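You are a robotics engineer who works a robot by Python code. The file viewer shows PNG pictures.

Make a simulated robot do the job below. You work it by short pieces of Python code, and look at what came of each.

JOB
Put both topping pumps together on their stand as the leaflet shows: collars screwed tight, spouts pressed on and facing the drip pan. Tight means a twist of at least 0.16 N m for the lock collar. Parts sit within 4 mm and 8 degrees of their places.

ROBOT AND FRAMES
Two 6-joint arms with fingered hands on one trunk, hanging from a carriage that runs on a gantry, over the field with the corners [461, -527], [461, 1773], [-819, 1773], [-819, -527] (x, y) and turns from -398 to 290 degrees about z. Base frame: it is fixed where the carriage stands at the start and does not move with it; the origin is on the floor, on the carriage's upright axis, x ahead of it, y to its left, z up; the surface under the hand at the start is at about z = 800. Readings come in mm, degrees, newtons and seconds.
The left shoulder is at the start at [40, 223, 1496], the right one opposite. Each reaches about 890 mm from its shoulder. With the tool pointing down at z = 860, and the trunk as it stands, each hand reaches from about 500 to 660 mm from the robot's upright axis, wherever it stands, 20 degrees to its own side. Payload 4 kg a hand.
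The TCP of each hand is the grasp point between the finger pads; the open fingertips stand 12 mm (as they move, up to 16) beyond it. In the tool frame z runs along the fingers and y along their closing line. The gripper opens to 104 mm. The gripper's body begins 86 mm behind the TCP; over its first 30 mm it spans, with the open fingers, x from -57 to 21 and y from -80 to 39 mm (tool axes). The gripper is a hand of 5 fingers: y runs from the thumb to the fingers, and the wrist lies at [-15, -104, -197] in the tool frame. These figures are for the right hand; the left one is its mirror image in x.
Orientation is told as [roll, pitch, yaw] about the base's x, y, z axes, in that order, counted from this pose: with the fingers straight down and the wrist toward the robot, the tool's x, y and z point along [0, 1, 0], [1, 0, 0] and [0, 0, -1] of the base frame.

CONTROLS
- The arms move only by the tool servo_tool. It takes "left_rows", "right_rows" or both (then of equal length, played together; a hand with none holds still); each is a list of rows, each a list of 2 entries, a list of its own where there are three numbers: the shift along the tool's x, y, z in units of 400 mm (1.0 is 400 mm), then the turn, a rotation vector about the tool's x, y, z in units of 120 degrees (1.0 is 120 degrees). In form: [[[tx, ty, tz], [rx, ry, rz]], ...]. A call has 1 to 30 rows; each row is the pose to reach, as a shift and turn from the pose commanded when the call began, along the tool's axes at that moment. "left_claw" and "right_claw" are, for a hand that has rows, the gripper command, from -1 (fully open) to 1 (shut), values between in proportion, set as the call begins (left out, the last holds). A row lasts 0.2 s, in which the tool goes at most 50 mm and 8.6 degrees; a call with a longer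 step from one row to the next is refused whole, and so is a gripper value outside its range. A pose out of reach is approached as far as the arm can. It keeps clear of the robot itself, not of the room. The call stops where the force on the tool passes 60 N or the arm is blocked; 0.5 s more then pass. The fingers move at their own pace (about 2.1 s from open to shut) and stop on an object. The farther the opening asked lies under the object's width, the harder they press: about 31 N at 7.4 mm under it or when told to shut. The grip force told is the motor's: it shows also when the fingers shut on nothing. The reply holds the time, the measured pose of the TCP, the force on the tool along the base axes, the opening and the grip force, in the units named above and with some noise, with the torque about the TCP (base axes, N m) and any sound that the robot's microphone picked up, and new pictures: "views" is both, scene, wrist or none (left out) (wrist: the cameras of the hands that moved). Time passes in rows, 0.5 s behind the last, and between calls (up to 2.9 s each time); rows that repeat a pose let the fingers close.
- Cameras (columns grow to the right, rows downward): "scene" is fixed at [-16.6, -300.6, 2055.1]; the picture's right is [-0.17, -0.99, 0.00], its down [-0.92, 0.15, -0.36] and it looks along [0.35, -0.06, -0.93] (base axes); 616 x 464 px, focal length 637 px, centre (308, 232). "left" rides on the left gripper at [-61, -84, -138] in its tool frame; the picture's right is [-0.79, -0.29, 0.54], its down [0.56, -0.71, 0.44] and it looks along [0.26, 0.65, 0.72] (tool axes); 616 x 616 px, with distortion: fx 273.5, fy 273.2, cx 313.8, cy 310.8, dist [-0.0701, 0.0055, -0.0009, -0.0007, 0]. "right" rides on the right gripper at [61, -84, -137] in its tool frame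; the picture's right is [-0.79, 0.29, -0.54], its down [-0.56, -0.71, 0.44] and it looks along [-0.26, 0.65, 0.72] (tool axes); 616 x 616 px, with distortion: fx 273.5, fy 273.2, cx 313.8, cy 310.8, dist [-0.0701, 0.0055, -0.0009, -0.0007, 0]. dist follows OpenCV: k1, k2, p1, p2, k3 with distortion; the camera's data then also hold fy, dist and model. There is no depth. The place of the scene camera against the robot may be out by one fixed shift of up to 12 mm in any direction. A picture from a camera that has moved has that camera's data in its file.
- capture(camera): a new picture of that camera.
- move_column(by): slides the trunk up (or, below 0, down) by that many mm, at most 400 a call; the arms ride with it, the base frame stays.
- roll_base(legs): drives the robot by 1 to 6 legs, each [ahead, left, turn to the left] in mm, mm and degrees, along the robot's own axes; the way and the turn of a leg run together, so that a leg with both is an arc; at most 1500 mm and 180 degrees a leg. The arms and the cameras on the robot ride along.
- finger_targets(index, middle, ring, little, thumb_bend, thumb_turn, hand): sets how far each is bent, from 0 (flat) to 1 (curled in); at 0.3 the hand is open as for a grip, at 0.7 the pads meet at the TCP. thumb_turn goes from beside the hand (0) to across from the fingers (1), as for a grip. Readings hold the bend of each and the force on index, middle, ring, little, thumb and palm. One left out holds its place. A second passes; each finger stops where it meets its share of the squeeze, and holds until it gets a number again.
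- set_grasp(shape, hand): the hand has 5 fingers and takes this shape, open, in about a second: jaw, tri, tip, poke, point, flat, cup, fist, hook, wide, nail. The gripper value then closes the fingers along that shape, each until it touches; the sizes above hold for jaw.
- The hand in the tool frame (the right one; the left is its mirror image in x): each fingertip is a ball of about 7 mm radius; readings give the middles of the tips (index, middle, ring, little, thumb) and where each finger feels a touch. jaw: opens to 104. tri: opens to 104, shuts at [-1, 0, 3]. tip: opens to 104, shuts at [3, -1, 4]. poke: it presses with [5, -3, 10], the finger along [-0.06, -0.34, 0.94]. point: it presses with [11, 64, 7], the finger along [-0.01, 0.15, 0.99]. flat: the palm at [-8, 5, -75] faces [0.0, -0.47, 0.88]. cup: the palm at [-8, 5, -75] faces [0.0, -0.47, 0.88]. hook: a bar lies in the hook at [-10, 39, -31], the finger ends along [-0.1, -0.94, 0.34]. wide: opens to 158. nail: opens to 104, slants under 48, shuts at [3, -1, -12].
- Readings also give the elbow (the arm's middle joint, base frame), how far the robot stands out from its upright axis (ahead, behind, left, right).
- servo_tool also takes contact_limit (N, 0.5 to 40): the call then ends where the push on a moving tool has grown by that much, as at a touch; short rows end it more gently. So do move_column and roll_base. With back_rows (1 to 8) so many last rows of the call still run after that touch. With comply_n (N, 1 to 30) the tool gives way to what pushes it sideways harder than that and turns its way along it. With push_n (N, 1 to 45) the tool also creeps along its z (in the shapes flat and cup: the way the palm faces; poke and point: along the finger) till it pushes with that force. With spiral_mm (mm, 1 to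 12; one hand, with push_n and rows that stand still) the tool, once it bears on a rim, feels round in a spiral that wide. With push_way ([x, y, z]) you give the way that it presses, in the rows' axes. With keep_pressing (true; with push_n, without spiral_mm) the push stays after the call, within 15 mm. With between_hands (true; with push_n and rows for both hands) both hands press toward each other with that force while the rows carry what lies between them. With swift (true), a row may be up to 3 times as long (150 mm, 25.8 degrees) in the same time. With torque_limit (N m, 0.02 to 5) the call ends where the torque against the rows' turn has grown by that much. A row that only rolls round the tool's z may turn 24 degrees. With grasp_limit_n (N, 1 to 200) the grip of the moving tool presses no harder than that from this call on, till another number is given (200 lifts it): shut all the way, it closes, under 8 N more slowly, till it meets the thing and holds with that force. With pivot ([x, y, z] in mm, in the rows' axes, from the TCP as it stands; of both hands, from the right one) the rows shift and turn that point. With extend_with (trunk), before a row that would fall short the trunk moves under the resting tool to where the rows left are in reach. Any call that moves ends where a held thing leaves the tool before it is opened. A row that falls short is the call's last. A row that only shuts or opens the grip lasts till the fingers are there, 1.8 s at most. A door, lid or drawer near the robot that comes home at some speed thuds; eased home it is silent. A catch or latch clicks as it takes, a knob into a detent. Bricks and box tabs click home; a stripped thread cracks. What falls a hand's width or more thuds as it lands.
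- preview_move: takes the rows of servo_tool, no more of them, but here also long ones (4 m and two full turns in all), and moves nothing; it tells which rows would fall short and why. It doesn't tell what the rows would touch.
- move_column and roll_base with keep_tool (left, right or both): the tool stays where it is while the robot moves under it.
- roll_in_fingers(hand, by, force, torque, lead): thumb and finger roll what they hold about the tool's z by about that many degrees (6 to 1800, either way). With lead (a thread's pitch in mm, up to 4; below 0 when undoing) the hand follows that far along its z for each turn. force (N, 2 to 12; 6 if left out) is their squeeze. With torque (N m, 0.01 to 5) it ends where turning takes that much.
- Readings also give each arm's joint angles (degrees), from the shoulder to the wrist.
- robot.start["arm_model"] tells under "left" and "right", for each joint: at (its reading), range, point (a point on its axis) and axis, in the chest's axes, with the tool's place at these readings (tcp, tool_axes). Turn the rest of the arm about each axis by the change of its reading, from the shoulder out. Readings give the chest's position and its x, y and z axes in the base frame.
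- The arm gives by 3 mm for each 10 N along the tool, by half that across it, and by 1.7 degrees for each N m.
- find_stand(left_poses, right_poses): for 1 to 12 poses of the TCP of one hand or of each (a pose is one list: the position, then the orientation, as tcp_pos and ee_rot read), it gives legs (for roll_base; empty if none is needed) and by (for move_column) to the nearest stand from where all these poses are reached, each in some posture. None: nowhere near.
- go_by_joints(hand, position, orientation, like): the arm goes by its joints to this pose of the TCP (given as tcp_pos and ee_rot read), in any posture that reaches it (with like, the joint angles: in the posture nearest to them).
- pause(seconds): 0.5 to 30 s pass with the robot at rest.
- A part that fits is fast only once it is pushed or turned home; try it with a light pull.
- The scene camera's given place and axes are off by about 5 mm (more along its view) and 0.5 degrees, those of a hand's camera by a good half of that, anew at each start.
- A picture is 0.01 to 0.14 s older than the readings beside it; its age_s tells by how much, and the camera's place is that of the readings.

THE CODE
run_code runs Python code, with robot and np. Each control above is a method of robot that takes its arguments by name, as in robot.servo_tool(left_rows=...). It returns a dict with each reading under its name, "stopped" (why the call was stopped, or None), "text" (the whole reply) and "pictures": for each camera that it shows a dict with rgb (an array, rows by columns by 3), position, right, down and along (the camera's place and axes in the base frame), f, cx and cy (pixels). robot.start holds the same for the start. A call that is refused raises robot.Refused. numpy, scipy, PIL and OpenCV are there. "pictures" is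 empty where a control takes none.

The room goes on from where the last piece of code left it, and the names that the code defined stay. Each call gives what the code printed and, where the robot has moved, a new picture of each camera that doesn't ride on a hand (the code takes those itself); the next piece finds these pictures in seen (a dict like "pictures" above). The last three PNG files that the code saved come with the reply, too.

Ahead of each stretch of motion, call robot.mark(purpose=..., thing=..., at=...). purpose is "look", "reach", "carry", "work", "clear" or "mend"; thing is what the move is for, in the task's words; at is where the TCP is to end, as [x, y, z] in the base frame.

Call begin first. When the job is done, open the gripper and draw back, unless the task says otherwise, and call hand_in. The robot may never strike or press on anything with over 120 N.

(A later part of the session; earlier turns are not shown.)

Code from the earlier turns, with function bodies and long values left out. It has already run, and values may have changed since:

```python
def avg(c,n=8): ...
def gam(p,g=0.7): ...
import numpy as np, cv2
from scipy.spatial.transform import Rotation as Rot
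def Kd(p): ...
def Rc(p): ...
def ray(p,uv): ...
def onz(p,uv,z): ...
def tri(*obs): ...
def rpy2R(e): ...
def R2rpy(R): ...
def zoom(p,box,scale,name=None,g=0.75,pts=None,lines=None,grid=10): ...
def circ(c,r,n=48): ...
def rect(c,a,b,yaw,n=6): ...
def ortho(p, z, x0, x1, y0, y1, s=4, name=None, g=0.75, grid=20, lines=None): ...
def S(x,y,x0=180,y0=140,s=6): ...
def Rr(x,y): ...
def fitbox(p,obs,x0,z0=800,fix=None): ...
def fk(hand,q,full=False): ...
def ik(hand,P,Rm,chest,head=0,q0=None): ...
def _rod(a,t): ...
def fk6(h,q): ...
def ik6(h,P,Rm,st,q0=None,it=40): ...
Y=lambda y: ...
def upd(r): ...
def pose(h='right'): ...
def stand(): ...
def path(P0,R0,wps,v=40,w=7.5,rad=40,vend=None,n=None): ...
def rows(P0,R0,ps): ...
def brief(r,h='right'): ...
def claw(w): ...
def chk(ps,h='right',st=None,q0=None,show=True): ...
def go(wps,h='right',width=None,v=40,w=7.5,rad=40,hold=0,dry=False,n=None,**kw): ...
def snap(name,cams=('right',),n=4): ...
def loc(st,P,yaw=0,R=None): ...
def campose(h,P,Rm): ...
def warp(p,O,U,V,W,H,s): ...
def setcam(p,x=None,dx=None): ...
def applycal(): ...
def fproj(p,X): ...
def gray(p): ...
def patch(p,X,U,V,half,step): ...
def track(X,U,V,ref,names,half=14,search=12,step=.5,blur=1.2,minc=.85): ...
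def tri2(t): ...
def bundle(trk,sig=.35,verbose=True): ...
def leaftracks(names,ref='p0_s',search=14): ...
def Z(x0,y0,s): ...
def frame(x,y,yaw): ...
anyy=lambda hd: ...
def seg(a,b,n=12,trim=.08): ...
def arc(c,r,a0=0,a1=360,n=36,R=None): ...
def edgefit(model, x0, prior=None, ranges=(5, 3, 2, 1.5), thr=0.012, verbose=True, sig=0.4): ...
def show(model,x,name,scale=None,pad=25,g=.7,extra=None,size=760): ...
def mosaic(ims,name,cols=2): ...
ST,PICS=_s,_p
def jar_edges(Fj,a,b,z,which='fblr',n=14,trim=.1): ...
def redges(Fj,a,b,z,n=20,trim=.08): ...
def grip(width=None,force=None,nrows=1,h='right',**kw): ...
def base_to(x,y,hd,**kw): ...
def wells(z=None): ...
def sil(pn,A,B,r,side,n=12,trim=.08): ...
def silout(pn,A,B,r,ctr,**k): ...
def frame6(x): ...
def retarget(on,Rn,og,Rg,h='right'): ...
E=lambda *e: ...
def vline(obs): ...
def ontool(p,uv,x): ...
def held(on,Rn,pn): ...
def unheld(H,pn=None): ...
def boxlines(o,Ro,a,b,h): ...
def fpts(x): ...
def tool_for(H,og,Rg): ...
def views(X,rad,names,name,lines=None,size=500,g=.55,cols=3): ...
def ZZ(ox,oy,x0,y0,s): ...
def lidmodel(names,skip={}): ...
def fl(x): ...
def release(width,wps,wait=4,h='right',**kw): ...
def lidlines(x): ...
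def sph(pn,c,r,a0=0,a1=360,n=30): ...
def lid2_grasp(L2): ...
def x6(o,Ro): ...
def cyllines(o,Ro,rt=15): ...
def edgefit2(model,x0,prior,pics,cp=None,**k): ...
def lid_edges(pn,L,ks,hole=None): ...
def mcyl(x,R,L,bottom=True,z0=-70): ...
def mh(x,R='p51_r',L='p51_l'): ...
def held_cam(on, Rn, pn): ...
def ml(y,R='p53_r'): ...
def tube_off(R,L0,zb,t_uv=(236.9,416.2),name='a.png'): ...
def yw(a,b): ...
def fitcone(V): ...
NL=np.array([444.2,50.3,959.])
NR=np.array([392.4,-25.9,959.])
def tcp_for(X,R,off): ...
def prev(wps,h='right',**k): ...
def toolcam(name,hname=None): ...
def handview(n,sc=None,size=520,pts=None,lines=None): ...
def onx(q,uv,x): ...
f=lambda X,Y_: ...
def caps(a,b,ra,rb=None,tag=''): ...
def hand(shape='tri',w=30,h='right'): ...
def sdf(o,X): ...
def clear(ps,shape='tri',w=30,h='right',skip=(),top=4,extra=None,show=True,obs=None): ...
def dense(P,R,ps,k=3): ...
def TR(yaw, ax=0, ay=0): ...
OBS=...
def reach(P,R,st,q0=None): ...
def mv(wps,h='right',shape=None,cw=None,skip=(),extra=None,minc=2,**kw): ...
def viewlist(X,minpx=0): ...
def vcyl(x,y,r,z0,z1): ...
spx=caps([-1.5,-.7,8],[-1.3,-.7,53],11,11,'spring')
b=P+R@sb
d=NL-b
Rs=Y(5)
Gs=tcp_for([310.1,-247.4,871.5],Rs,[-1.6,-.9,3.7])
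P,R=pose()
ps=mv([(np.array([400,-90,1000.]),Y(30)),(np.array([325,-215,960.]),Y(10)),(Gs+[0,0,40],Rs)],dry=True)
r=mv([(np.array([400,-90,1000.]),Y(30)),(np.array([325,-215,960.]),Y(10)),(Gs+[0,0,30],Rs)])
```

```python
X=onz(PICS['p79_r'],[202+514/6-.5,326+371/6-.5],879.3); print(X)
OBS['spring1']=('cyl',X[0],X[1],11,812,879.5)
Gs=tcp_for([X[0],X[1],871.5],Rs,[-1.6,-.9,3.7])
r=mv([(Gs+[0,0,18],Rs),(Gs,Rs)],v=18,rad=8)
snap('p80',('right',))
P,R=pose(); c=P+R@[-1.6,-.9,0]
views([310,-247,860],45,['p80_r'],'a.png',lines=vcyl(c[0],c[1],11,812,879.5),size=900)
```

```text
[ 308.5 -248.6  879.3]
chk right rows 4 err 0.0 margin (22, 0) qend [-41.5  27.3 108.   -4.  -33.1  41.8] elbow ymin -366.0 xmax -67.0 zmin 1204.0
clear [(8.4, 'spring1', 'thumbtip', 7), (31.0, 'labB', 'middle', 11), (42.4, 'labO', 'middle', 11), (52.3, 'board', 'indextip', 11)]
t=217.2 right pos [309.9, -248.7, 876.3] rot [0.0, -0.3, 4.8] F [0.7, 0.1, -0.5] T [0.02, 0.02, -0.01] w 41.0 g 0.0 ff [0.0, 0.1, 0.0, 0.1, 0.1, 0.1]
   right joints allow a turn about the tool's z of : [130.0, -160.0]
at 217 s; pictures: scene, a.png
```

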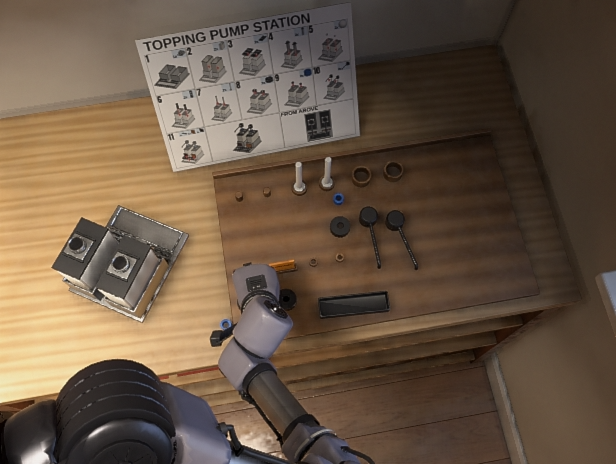

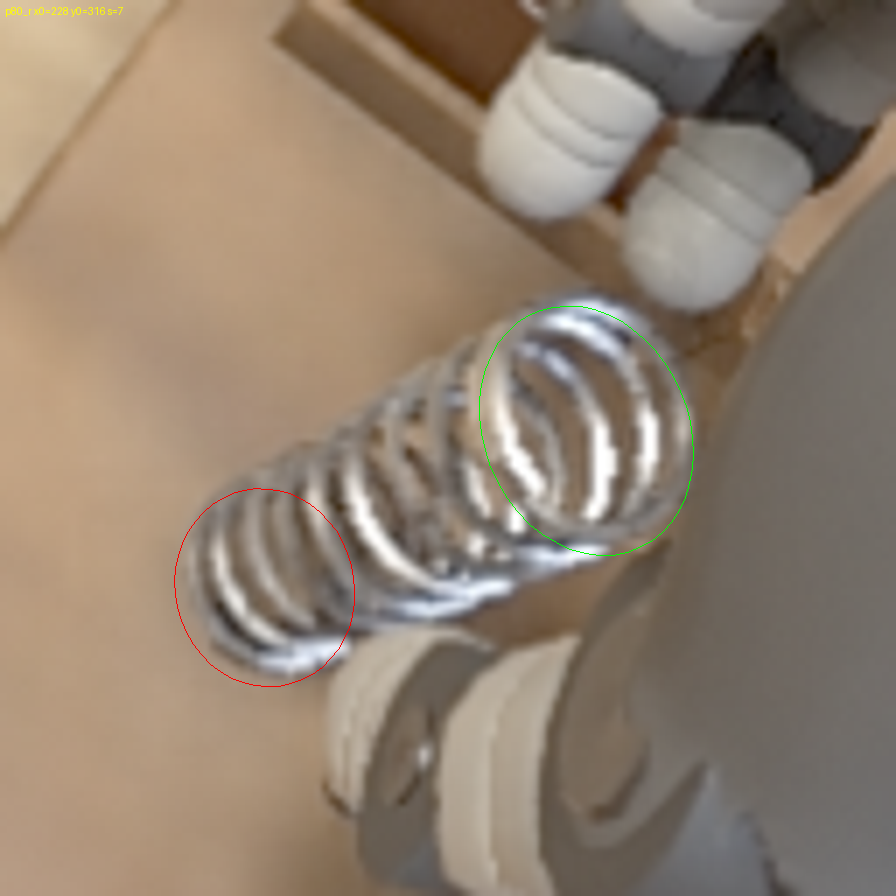

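```python
X=onz(PICS['p80_r'],[228+582/7-.5,316+420/7-.5],879.3); d=R.T@(X-c); d[2]=0; print(X,d)
r=upd(robot.servo_tool(right_rows=[[list(d/400*.8),[0,0,0]]]*7,right_claw=1.0,grasp_limit_n=7)); brief(r); print(r['right_fingertips'])
snap('p81',('right',))
P,R=pose(); c=P+R@[-1.3,-.7,0]
views([310,-247,860],45,['p81_r'],'a.png',lines=vcyl(c[0],c[1],11,812,879.5),size=900)
```

```text
[ 309.4 -249.5  879.3] [0.8 0.4 0. ]
t=219.8 right pos [310.8, -245.6, 874.9] rot [0.0, -0.3, 4.8] F [-0.2, 0.3, -0.1] T [-0.03, 0.02, 0.01] w 14.5 g 4.9 ff [2.2, 2.8, 0.0, 0.1, 4.9, 0.0]
   left_mean force : [0.07, -0.06, -0.14]
   right_mean force : [0.09, 0.07, 0.29]
   right_touch : [[2.9, 6.2, 4.3], [-6.9, 8.7, 3.6], None, None, [0.1, -12.1, 3.4]]
   right joints allow a turn about the tool's z of : [130.0, -160.0]
[[5.9, 12.2, 3.3], [-9.8, 12.8, 4.9], [-26.8, -6.0, -63.3], [-41.2, -9.3, -68.4], [0.5, -18.0, 2.9]]
at 220 s; pictures: scene, a.png
```

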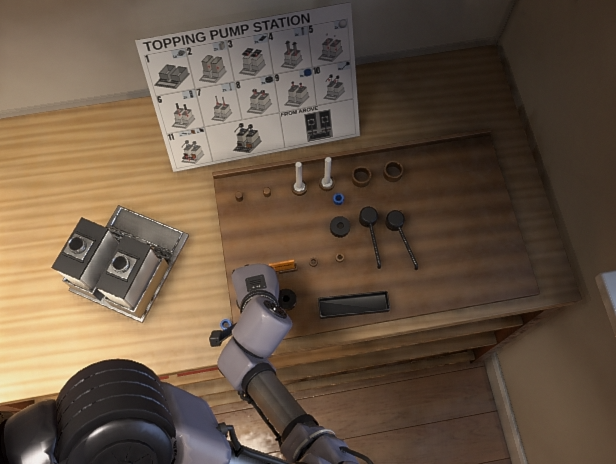

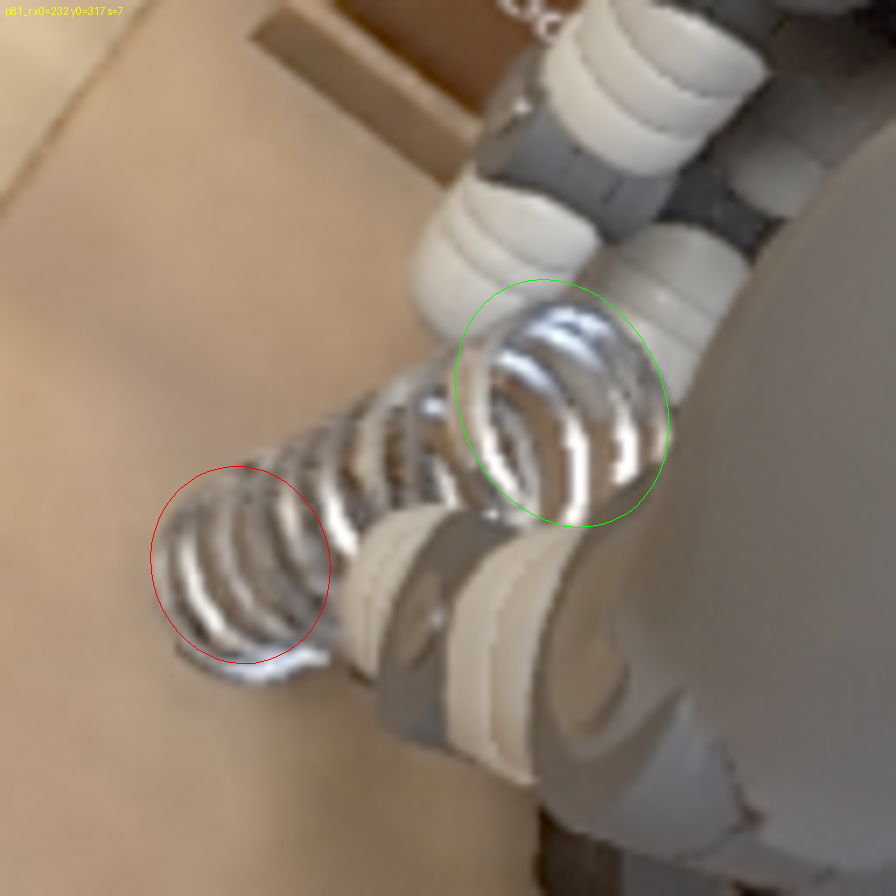

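```python
Xb=onz(PICS['p81_r'],[232+246/7-.5,317+582/7-.5],812.5); sb=R.T@(Xb-P); print(sb)
Rg=Y(32); G=tcp_for(NR+[.5,-.3,6],Rg,sb); print(G)
del OBS['spring1']
robot.mark(purpose='carry',thing='second spring',at=list(G+[0,0,-55]))
r=mv([(P+[5,3,50],R),(np.array([355,-140,1030.]),Y(22)),(G+[0,0,14],Rg),(G,Rg)],extra=spx,minc=0,skip=('table','board'))
snap('p82',('right','left'))
P,R=pose(); b=P+R@sb; print(b-NR)
mosaic([zoom(PICS['p82_r'],(220,340,340,450),6,lines=[circ(NR,12.6),circ(b,11)]),zoom(PICS['p82_l'],(405,75,505,185),6.5,lines=[circ(NR,12.6),circ(b,11)])],'a.png')
```

```text
[-2.4 -2.9 62.4]
[ 394.1  -22.6 1027.4]
chk right rows 11 err 0.0 margin (8, 6) qend [ -7.9  -4.7 127.3   4.  -83.3 -13.6] elbow ymin -380.0 xmax 23.0 zmin 1109.0
clear [(4.4, 'neckR', 'spring', 32), (23.4, 'jarR', 'spring', 32), (34.8, 'col1', 'spring', 0), (40.5, 'labB', 'middle', 0)]
t=222.5 right pos [392.5, -23.1, 1027.3] rot [-0.1, 0.1, 32.4] F [0.3, -0.1, -0.1] T [0.0, 0.02, 0.02] w 15.0 g 4.9 ff [2.2, 3.0, 0.0, 0.1, 4.8, 0.1]
   right_touch : [[2.9, 6.7, 3.7], [-7.5, 8.6, 3.9], None, None, [-0.4, -12.8, 3.6]]
   right joints allow a turn about the tool's z of : [10.0, -80.0]
[-1.1 -0.9  5.9]
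at 222 s; pictures: scene, a.png
```

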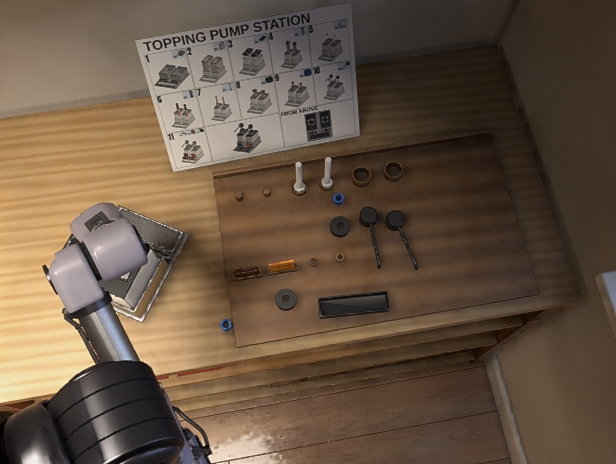

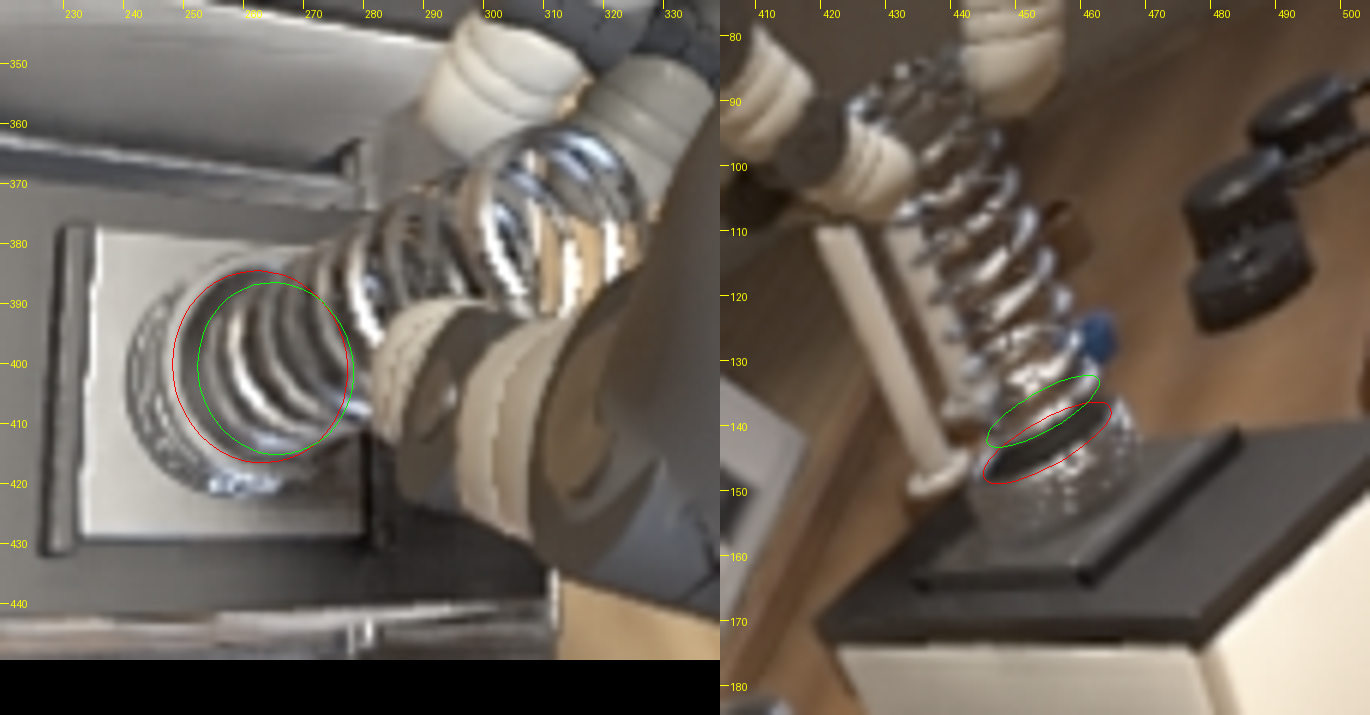

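```python
d=np.array([1.3,.5,0]); e=R@np.array([-.6,-1.,0])
ps=[(P+d+[0,0,-2],R)]+[(P+d+e*max(0,z-12)/42+[0,0,-z],R) for z in (6,12,20,28,36,44,50,54)]
r=upd(robot.servo_tool(right_rows=rows(P,R,ps),contact_limit=3)); brief(r)
snap('p83',('right','left'))
mosaic([zoom(PICS['p83_r'],(240,330,360,440),6,lines=[circ(NR,12.6)]),zoom(PICS['p83_l'],(405,75,505,185),6.5,lines=[circ(NR,12.6)])],'a.png')
print(viewlist([550.9,-381.4,870])[:14])
views([550.9,-400,868],75,['p66_r','p69_r','p73_r','p79_r','p60_l','p72_s'],'b.png',lines=vcyl(550.9,-381.4,6,830,924)+vcyl(550.6,-441.4,6,830,924))
```

```text
t=225.2 right pos [394.9, -22.3, 973.5] rot [-0.1, 0.1, 32.4] F [-0.3, 0.1, -0.4] T [-0.02, 0.03, 0.0] w 13.7 g 4.3 ff [2.2, 3.1, 0.0, 0.0, 4.7, 0.0]
   right_touch : [[2.2, 7.4, 3.6], [-7.6, 9.7, 4.1], None, None, [0.3, -13.3, 3.7]]
   right joints allow a turn about the tool's z of : [10.0, -90.0]
[(0.72, 'p67_r'), (0.72, 'p68_r'), (0.82, 'p69_r'), (0.86, 'p66_r'), (1.02, 'p50_r'), (1.09, 'p49_r'), (1.15, 'p2_r'), (1.19, 'p1_r'), (1.19, 'p62_r'), (1.2, 'p51_r'), (1.2, 'p61_r'), (1.27, 'p60_r'), (1.31, 'p20_r'), (1.37, 'p24_r')]
at 225 s; pictures: scene, a.png, b.png
```

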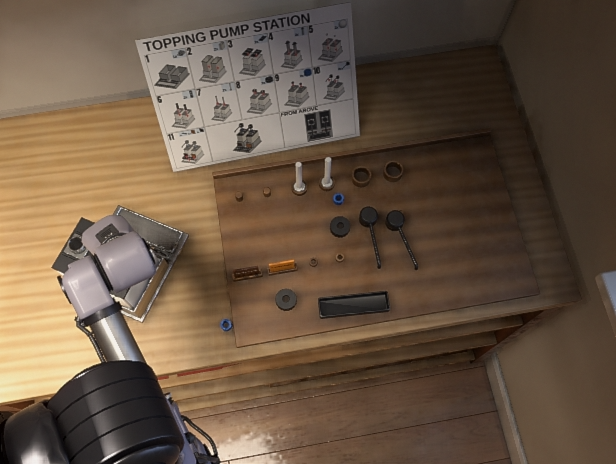

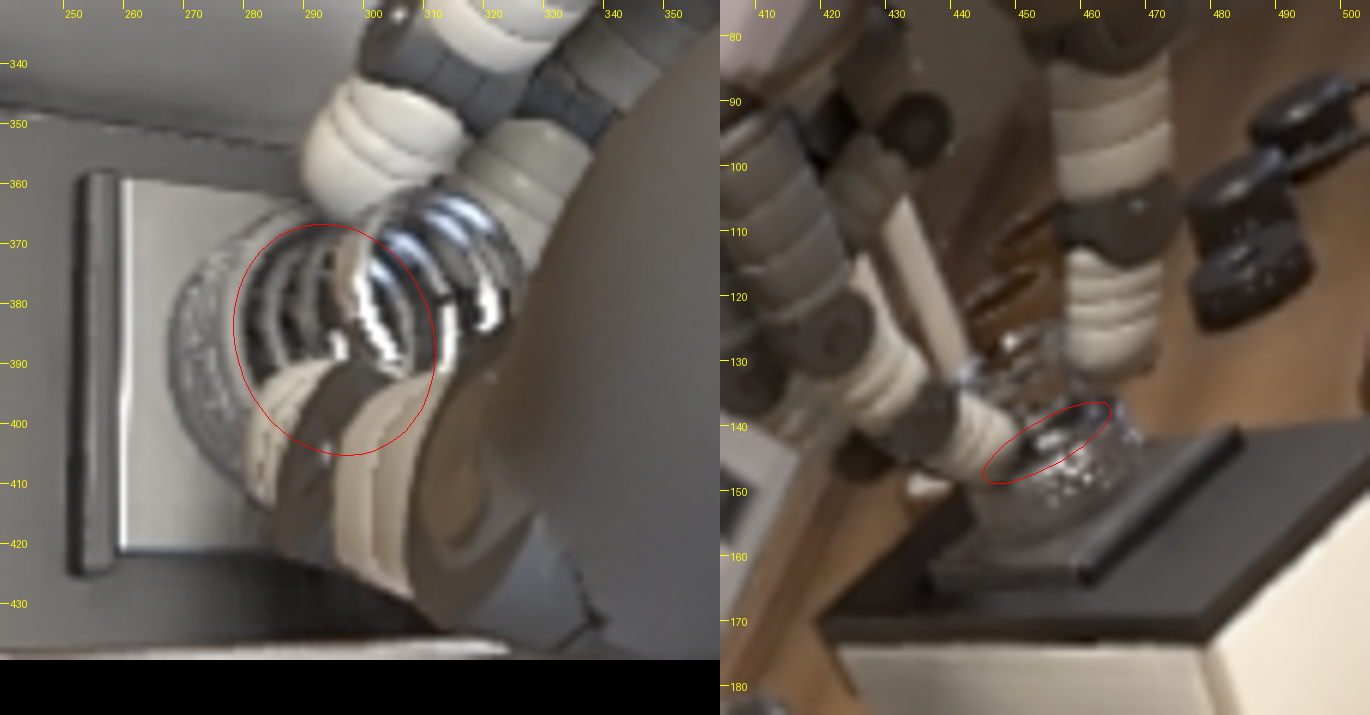

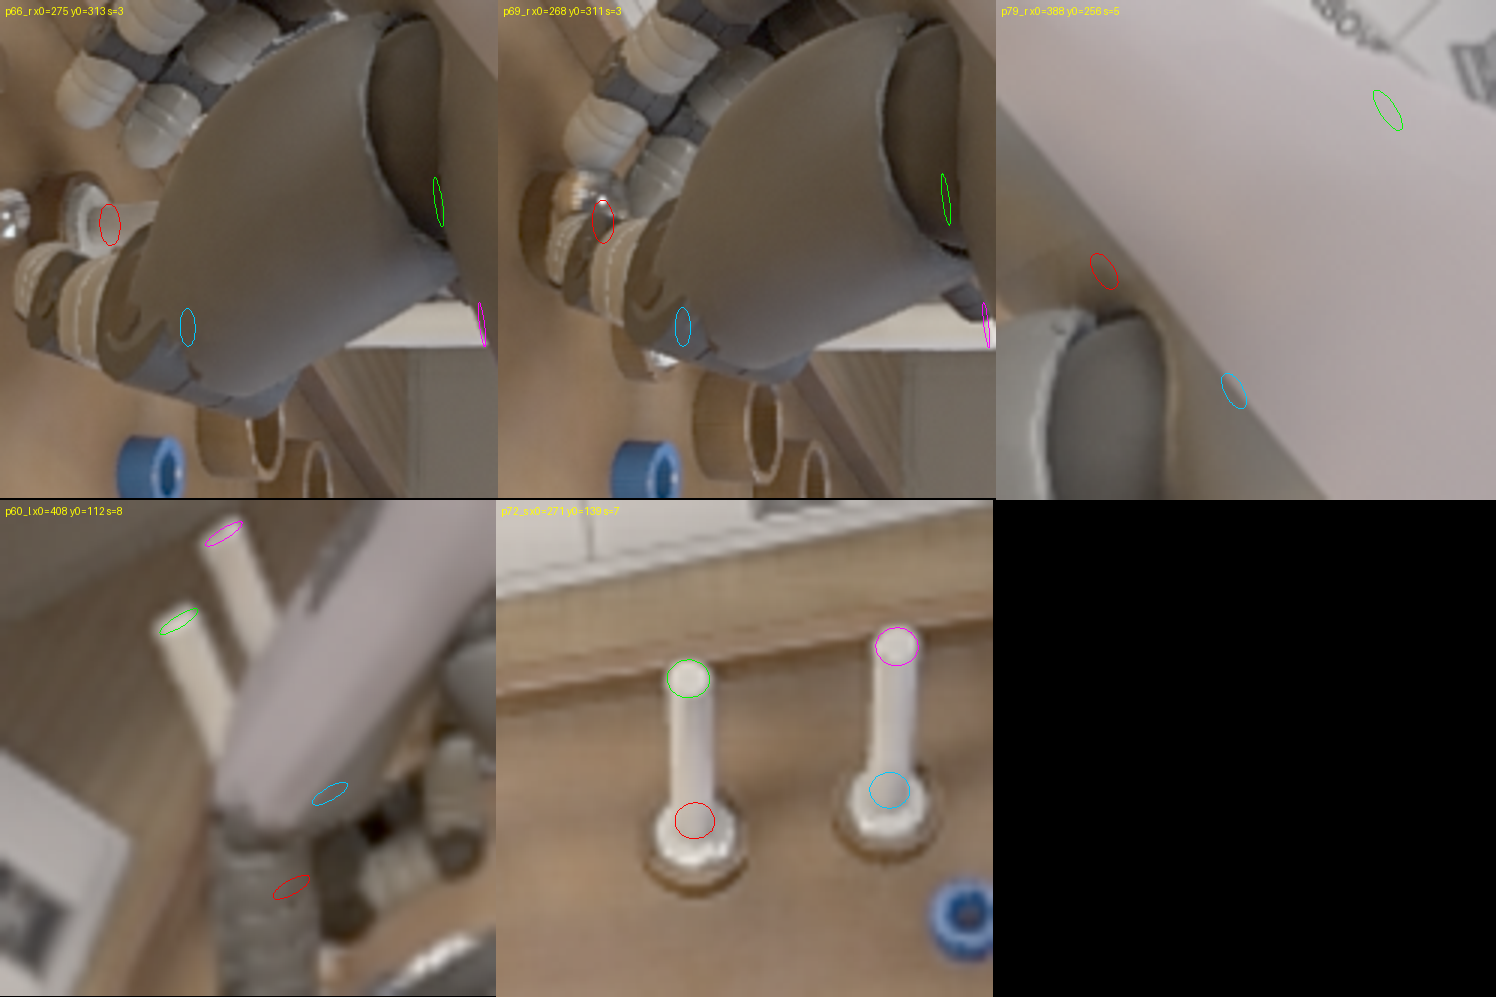

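```python
P,R=pose()
robot.mark(purpose='clear',thing='second spring',at=list(P+[0,0,25]))
r=release(34,[(P+[0,0,25],R)],wait=3)
snap('p84',('right',))
zoom(PICS['p84_r'],(240,330,360,440),5,'a.png',g=.6)
Rs=Y(5); Gs=tcp_for([550.9,-381.4,914.5],Rs,[-1.5,-1.3,3.7]); print(Gs)
P,R=pose()
wps=[(np.array([470,-200,1000.]),Y(18)),(Gs+[0,6,48],Rs),(Gs+[0,0,32],Rs)]
ps=mv(wps,dry=True)
```

```text
chk right rows 6 err 0.0 margin (19, 5) qend [ -9.5  -4.1 123.2   4.7 -77.8 -14.2] elbow ymin -127.0 xmax 12.0 zmin 1109.0
t=227.8 right pos [392.7, -22.6, 998.0] rot [-0.1, 0.1, 32.4] F [-0.4, -0.4, -0.1] T [0.03, -0.03, 0.01] w 31.7 g 0.1 ff [0.1, 0.1, 0.0, 0.1, 0.1, 0.1]
   right joints allow a turn about the tool's z of : [10.0, -90.0]
[ 552.1 -379.8  918.2]
chk right rows 12 err 0.0 margin (21, 0) qend [ -6.   49.4  79.7  44.6 -40.7  10.1] elbow ymin -396.0 xmax 140.0 zmin 1109.0
clear [(20.6, 'rod1', 'thumbtip', 35), (28.6, 'neckR', 'indextip', 1), (46.8, 'jarR', 'indextip', 0), (50.5, 'rod2', 'middletip', 35)]
at 228 s; pictures: scene, a.png
```

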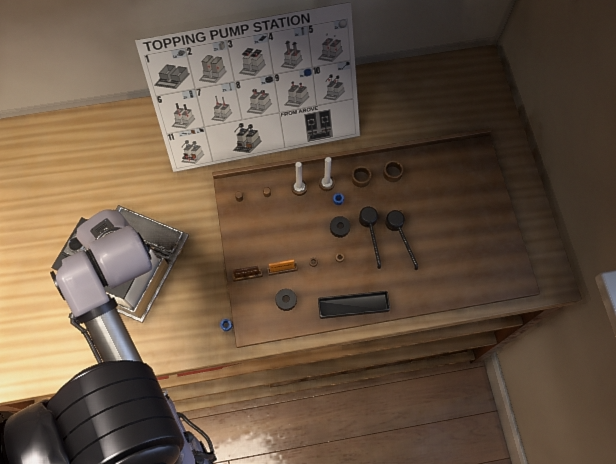

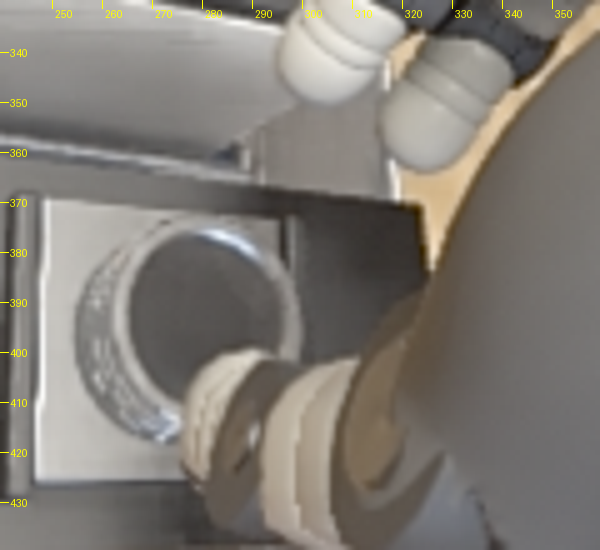

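```python
robot.mark(purpose='reach',thing='first plunger',at=list(Gs))
r=mv(wps)
snap('p85',('right','left'))
views([550.9,-381.4,880],70,['p85_r','p85_l'],'a.png',lines=vcyl(550.9,-381.4,6,826,924)+[circ([550.9,-381.4,825],11.5)],size=850)
```

```text
chk right rows 12 err 0.0 margin (21, 0) qend [ -6.   49.4  79.7  44.6 -40.7  10.1] elbow ymin -396.0 xmax 140.0 zmin 1109.0
clear [(20.6, 'rod1', 'thumbtip', 35), (28.6, 'neckR', 'indextip', 1), (46.8, 'jarR', 'indextip', 0), (50.5, 'rod2', 'middletip', 35)]
t=230.8 right pos [551.5, -379.4, 951.1] rot [0.0, 0.3, 4.7] F [-0.6, -0.1, 0.2] T [0.01, 0.0, 0.02] w 31.7 g 0.0 ff [0.0, 0.0, 0.1, 0.0, 0.1, 0.1]
   right joints allow a turn about the tool's z of : [130.0, -60.0]
at 231 s; pictures: scene, a.png
```

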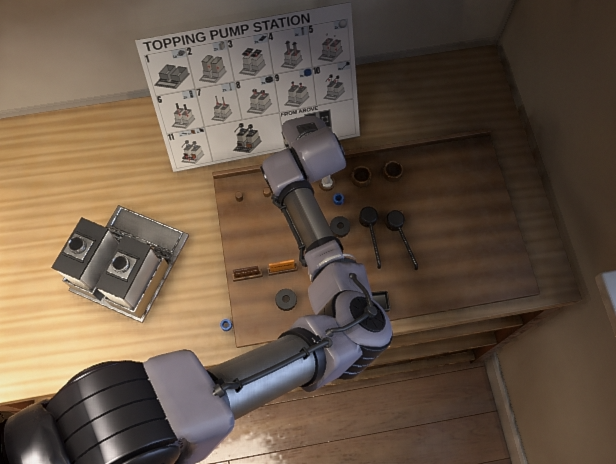

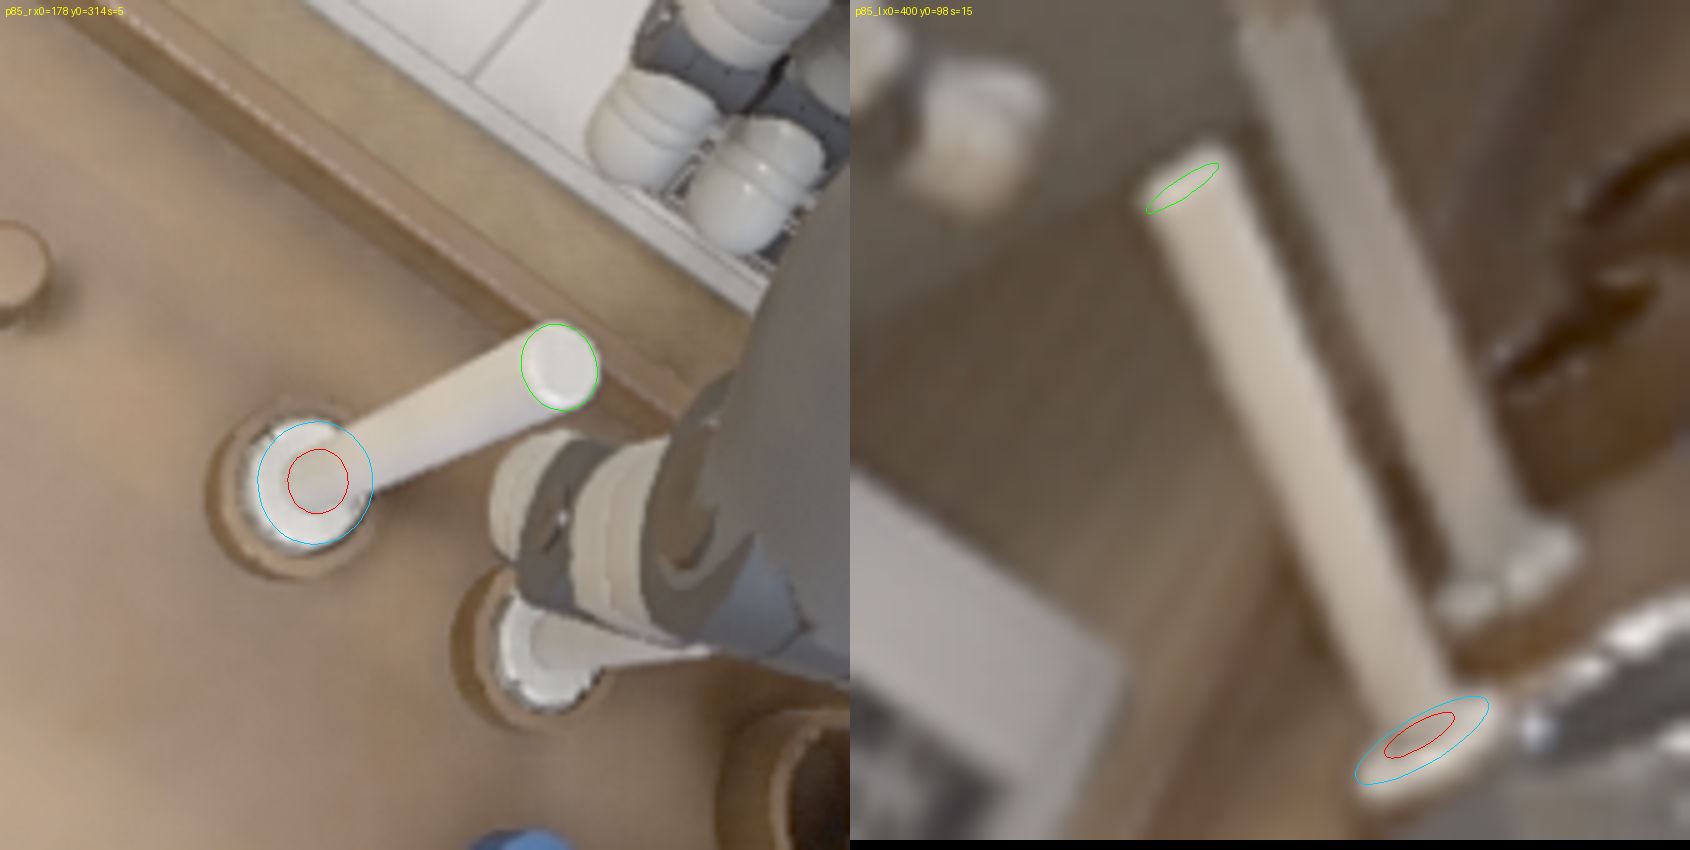

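```python
r=mv([(Gs+[0,0,18],Rs),(Gs,Rs)],v=18,rad=8,width=26)
snap('p86',('right',))
P,R=pose(); c=P+R@[-1.5,-1.3,0]
views([550.9,-381.4,880],60,['p86_r'],'a.png',lines=vcyl(c[0],c[1],6.1,822,924)+[circ([c[0],c[1],822],12)],size=900)
```

```text
chk right rows 4 err 0.0 margin (53, 3) qend [ -2.5  45.   73.3  44.3 -38.9   4. ] elbow ymin -377.0 xmax 146.0 zmin 1208.0
clear [(5.6, 'rod1', 'thumbtip', 8), (34.2, 'rod2', 'little', 11), (81.4, 'cup1', 'middletip', 11), (88.4, 'lip', 'middletip', 11)]
t=231.9 right pos [550.8, -382.5, 916.6] rot [-0.1, -0.2, 5.2] F [-0.2, -0.5, 0.4] T [-0.01, 0.0, -0.02] w 24.7 g 0.0 ff [0.1, 0.1, 0.0, 0.1, 0.0, 0.0]
   right joints allow a turn about the tool's z of : [120.0, -50.0]
at 232 s; pictures: scene, a.png
```

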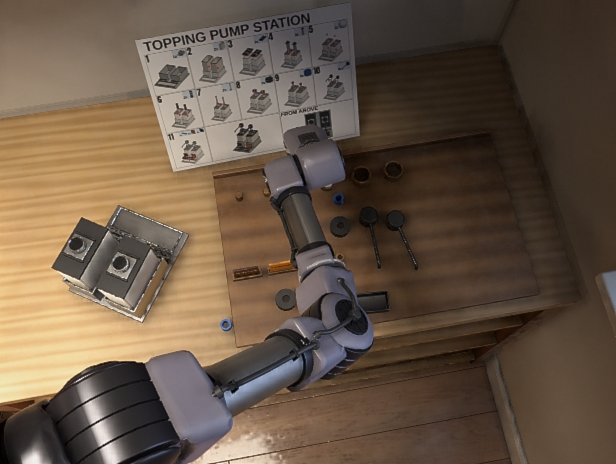

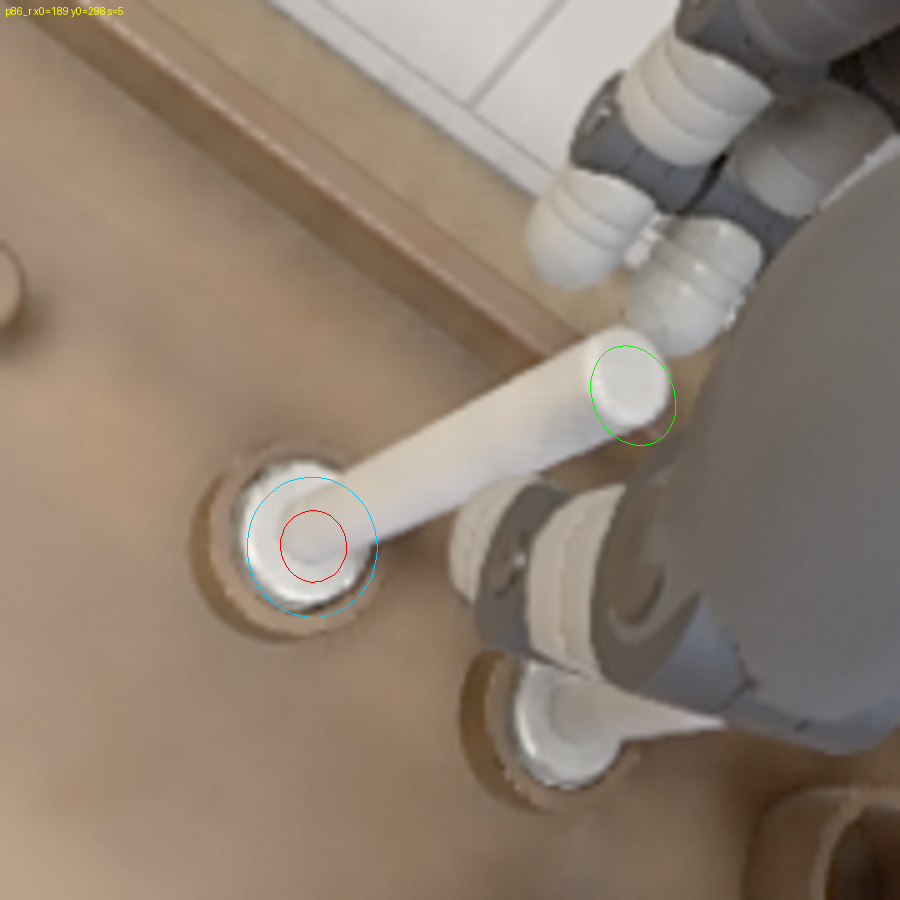

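```python
X=onz(PICS['p86_r'],[189+627/5-.5,298+377/5-.5],924); d=R.T@(X-c); d[2]=0; print(X,d)
r=upd(robot.servo_tool(right_rows=[[list(d/400*.85),[0,0,0]]]*5,right_claw=1.0,grasp_limit_n=12)); brief(r); print(r['right_fingertips'])
snap('p87',('right',))
P,R=pose(); c=P+R@[-1.5,-1.3,0]
views([550.9,-381.4,880],60,['p87_r'],'a.png',lines=vcyl(c[0],c[1],6.1,822,924)+[circ([c[0],c[1],822],12)],size=900)
```

```text
[ 551.1 -382.3  924. ] [1.7 1.6 0. ]
t=233.4 right pos [552.5, -379.4, 917.1] rot [-0.2, -0.3, 5.2] F [-0.4, -0.1, -0.3] T [-0.01, -0.01, -0.02] w 2.7 g 8.7 ff [3.8, 5.0, 0.0, 0.0, 8.2, 0.0]
   left_mean force : [0.1, -0.1, 0.23]
   right_mean force : [-0.14, -0.09, 0.53]
   right_touch : [[1.5, 4.7, 3.9], [-6.5, 6.6, 4.3], None, None, [-1.7, -3.3, 3.2]]
   right joints allow a turn about the tool's z of : [120.0, -50.0]
[[6.2, 7.7, 4.3], [-9.4, 9.7, 4.0], [-25.6, -6.4, -57.8], [-41.5, -10.2, -64.7], [0.5, -9.3, 3.5]]
at 233 s; pictures: scene, a.png
```

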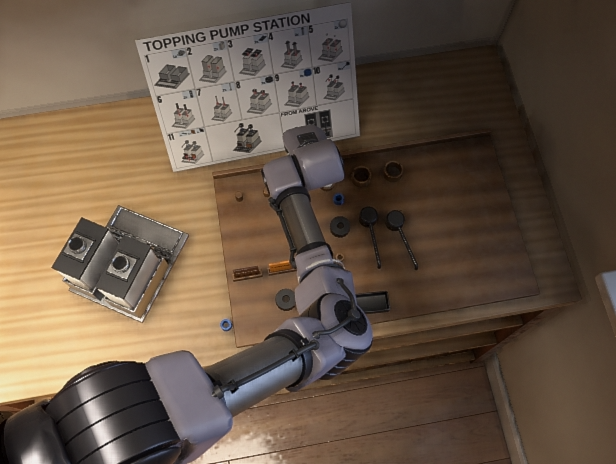

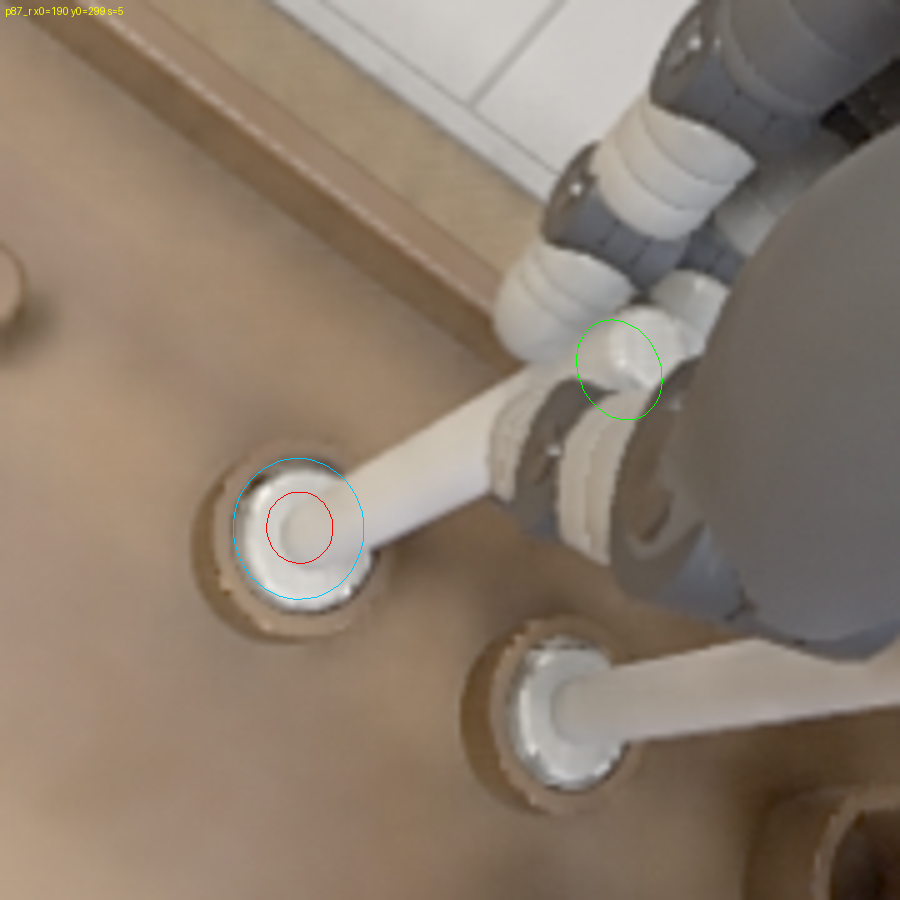

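```python
Xb=onz(PICS['p87_r'],[190+311/5-.5,299+537/5-.5],822); pb=R.T@(Xb-P); Xt=onz(PICS['p87_r'],[190+648/5-.5,299+356/5-.5],924); pt=R.T@(Xt-P); print(pb,pt)
ax=(pb-pt)/np.linalg.norm(pb-pt); pb0=pb+ax*10; print(ax,pb0)
def align(Rn,ax):
    v=Rn@ax; w=np.cross(v,[0,0,-1.]); return Rot.from_rotvec(w).as_matrix()@Rn
Rg=align(Y(56),ax); G=tcp_for(NL+[0,0,6],Rg,pb0); print(G,R2rpy(Rg))
plx=caps(pt+ax*20,pb,6.2,6.2,'rod')+[(pb+ax*2+np.array([6*np.cos(a),6*np.sin(a),0]),6.5,'piston') for a in np.arange(8)*np.pi/4]
del OBS['rod1']
wps=[(P+[0,0,45],R),(np.array([520,-230,1040.]),Y(20)),(np.array([470,-40,1085.]),Y(46)),(G+[0,0,12],Rg),(G,Rg)]
ps=mv(wps,extra=plx,skip=('cup1','board','table'),dry=True,minc=0)
robot.mark(purpose='carry',thing='first plunger',at=list(G+[0,0,-50]))
r=mv(wps,extra=plx,skip=('cup1','board','table'),minc=0)
snap('p88',('right','left'))
P,R=pose(); b=P+R@pb0; t=P+R@pb; print(b-NL)
mosaic([zoom(PICS['p88_r'],(210,370,290,450),9,lines=[circ(NL,12.6),circ(b,12),circ(t,12)]),zoom(PICS['p88_l'],(370,150,440,220),10,lines=[circ(NL,12.6),circ(b,12),circ(t,12)])],'a.png')
mosaic([zoom(PICS['p88_r'],(210,370,290,450),9),zoom(PICS['p88_l'],(370,150,440,220),10)],'b.png')
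```

```text
[-3.7 -2.3 95.1] [-4.5  2.4 -6.9]
[ 0. -0.  1.] [ -3.6  -2.8 105.1]
[ 439.4   51.1 1070.1] [-0.5 -2.7 56. ]
chk right rows 15 err 0.0 margin (17, 14) qend [  7.8  -6.3 120.   16.2 -94.6 -31.3] elbow ymin -399.0 xmax 142.0 zmin 1117.0
clear [(7.2, 'neckL', 'piston', 44), (26.2, 'jarL', 'piston', 44), (30.4, 'cup2', 'piston', 0), (39.1, 'rod2', 'little', 0)]
chk right rows 15 err 0.0 margin (17, 14) qend [  7.8  -6.3 120.   16.2 -94.6 -31.3] elbow ymin -399.0 xmax 142.0 zmin 1117.0
clear [(7.2, 'neckL', 'piston', 44), (26.2, 'jarL', 'piston', 44), (30.4, 'cup2', 'piston', 0), (39.1, 'rod2', 'little', 0)]
t=236.9 right pos [441.3, 51.1, 1071.8] rot [-0.2, -2.7, 56.0] F [0.7, -0.3, 0.0] T [-0.03, -0.03, -0.05] w 2.0 g 11.6 ff [6.4, 8.2, 0.0, 0.0, 10.7, 0.0]
   right_touch : [[1.6, 4.9, 4.1], [-7.6, 6.0, 4.0], None, None, [-2.0, -3.8, 3.3]]
   right joints allow a turn about the tool's z of : [10.0, -50.0]
[1.6 0.4 7.7]
at 237 s; pictures: scene, a.png, b.png
```

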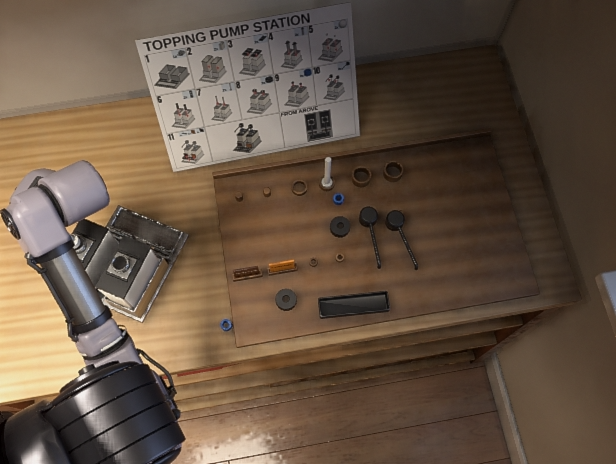

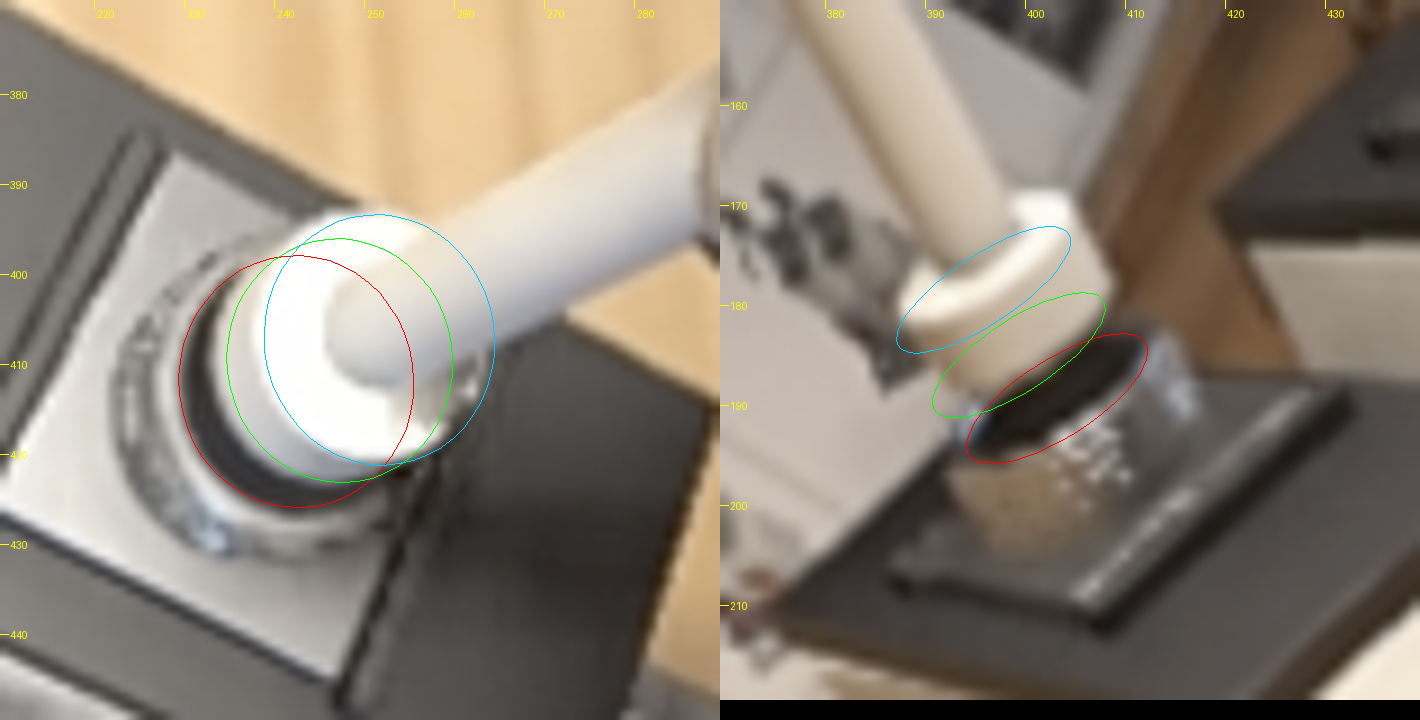

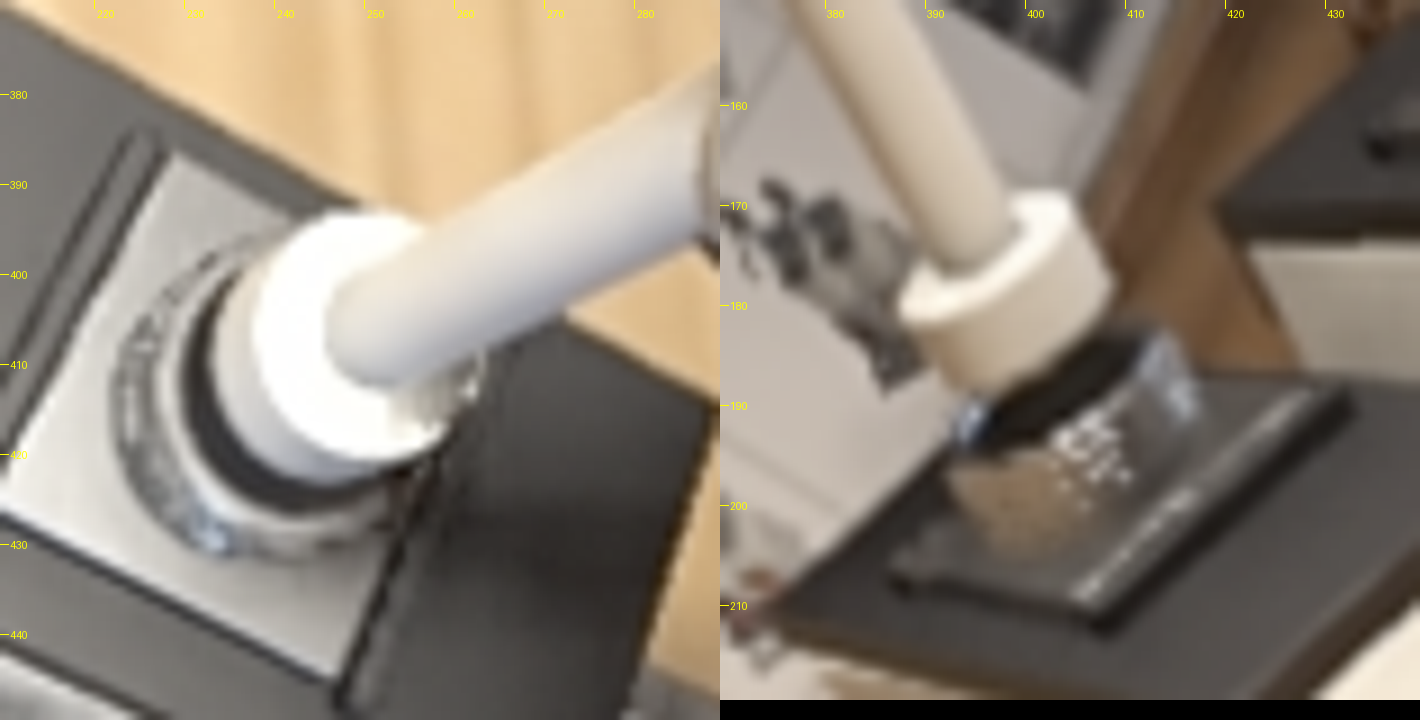

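```python
def toward(p,c): d=p['position']-np.array(c); return np.degrees(np.arctan2(d[1],d[0]))
def sides(p,c0,c1,r,n=8):
    c0=np.array(c0,float); c1=np.array(c1,float); a=(c1-c0)/np.linalg.norm(c1-c0); out=[]
    v=p['position']-(c0+c1)/2; v-=a*(v@a); D=np.linalg.norm(v); v/=D; w=np.cross(a,v); s=r/D
    for sg in(1,-1): o=r*(s*v+sg*np.sqrt(1-s*s)*w); out.append(seg(c0+o,c1+o,n))
    return out
def fit_pist(names,N,x0,rg=(3,2,1.5,1.2),out='a.png'):
    res={}
    # bore per picture
    sh={}
    for n in names:
        p=PICS[n]; a=toward(p,N)
        def mb(x): return [(n,arc([x[0],x[1],959],x[2],a-85,a+85,24),0)]
        xb=edgefit(mb,[N[0],N[1],12.6],[3,3,.25],(2.5,1.5,1.2)); sh[n]=np.r_[xb[:2]-N[:2],0]; res[n]=(mb,xb)
    def mp(x):
        M=[]
        for n in names:
            p=PICS[n]; c=np.array(x[:3])+sh[n]; a=toward(p,c); b=c-[0,0,x[4]]
            M+=[(n,arc(c,x[3],a-115,a+115,26),0),(n,arc(b,x[3],a-70,a+70,16),0)]+[(n,s,0) for s in sides(p,c,b,x[3],5)]+[(n,s,0) for s in sides(p,c+[0,0,22],c+[x[5],x[6],55],6.1,8)]
        return M
    x=edgefit(mp,np.r_[x0,12,10,0,0],[3,3,3,.4,1,1.5,1.5],rg)
    show(lambda x:mp(x)+sum([res[n][0](res[n][1]) for n in names],[]),x,out,pad=8,size=700)
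    print('shifts',sh,'piston-bore',x[:2]-N[:2],'bottom z',x[2]-x[4])
    return x
x=fit_pist(['p88_r','p88_l'],NL,t+[-1,0,2])
```

```text
fit [444.52  49.72  12.76] sd [0.22 0.16 0.17] n 24 med 0.10 inl 0.96
fit [446.    47.71  12.82] sd [0.31 0.41 0.21] n 24 med 0.25 inl 0.92
fit [443.19  51.18 979.32  11.8   11.33   0.73   0.11] sd [0.08 0.06 0.13 0.06 0.2  0.26 0.17] n 132 med 0.18 inl 0.99
shifts {'p88_r': array([ 0.3, -0.6,  0. ]), 'p88_l': array([ 1.8, -2.6,  0. ])} piston-bore [-1.   0.9] bottom z 967.9909198897352
at 237 s; pictures: a.png
```

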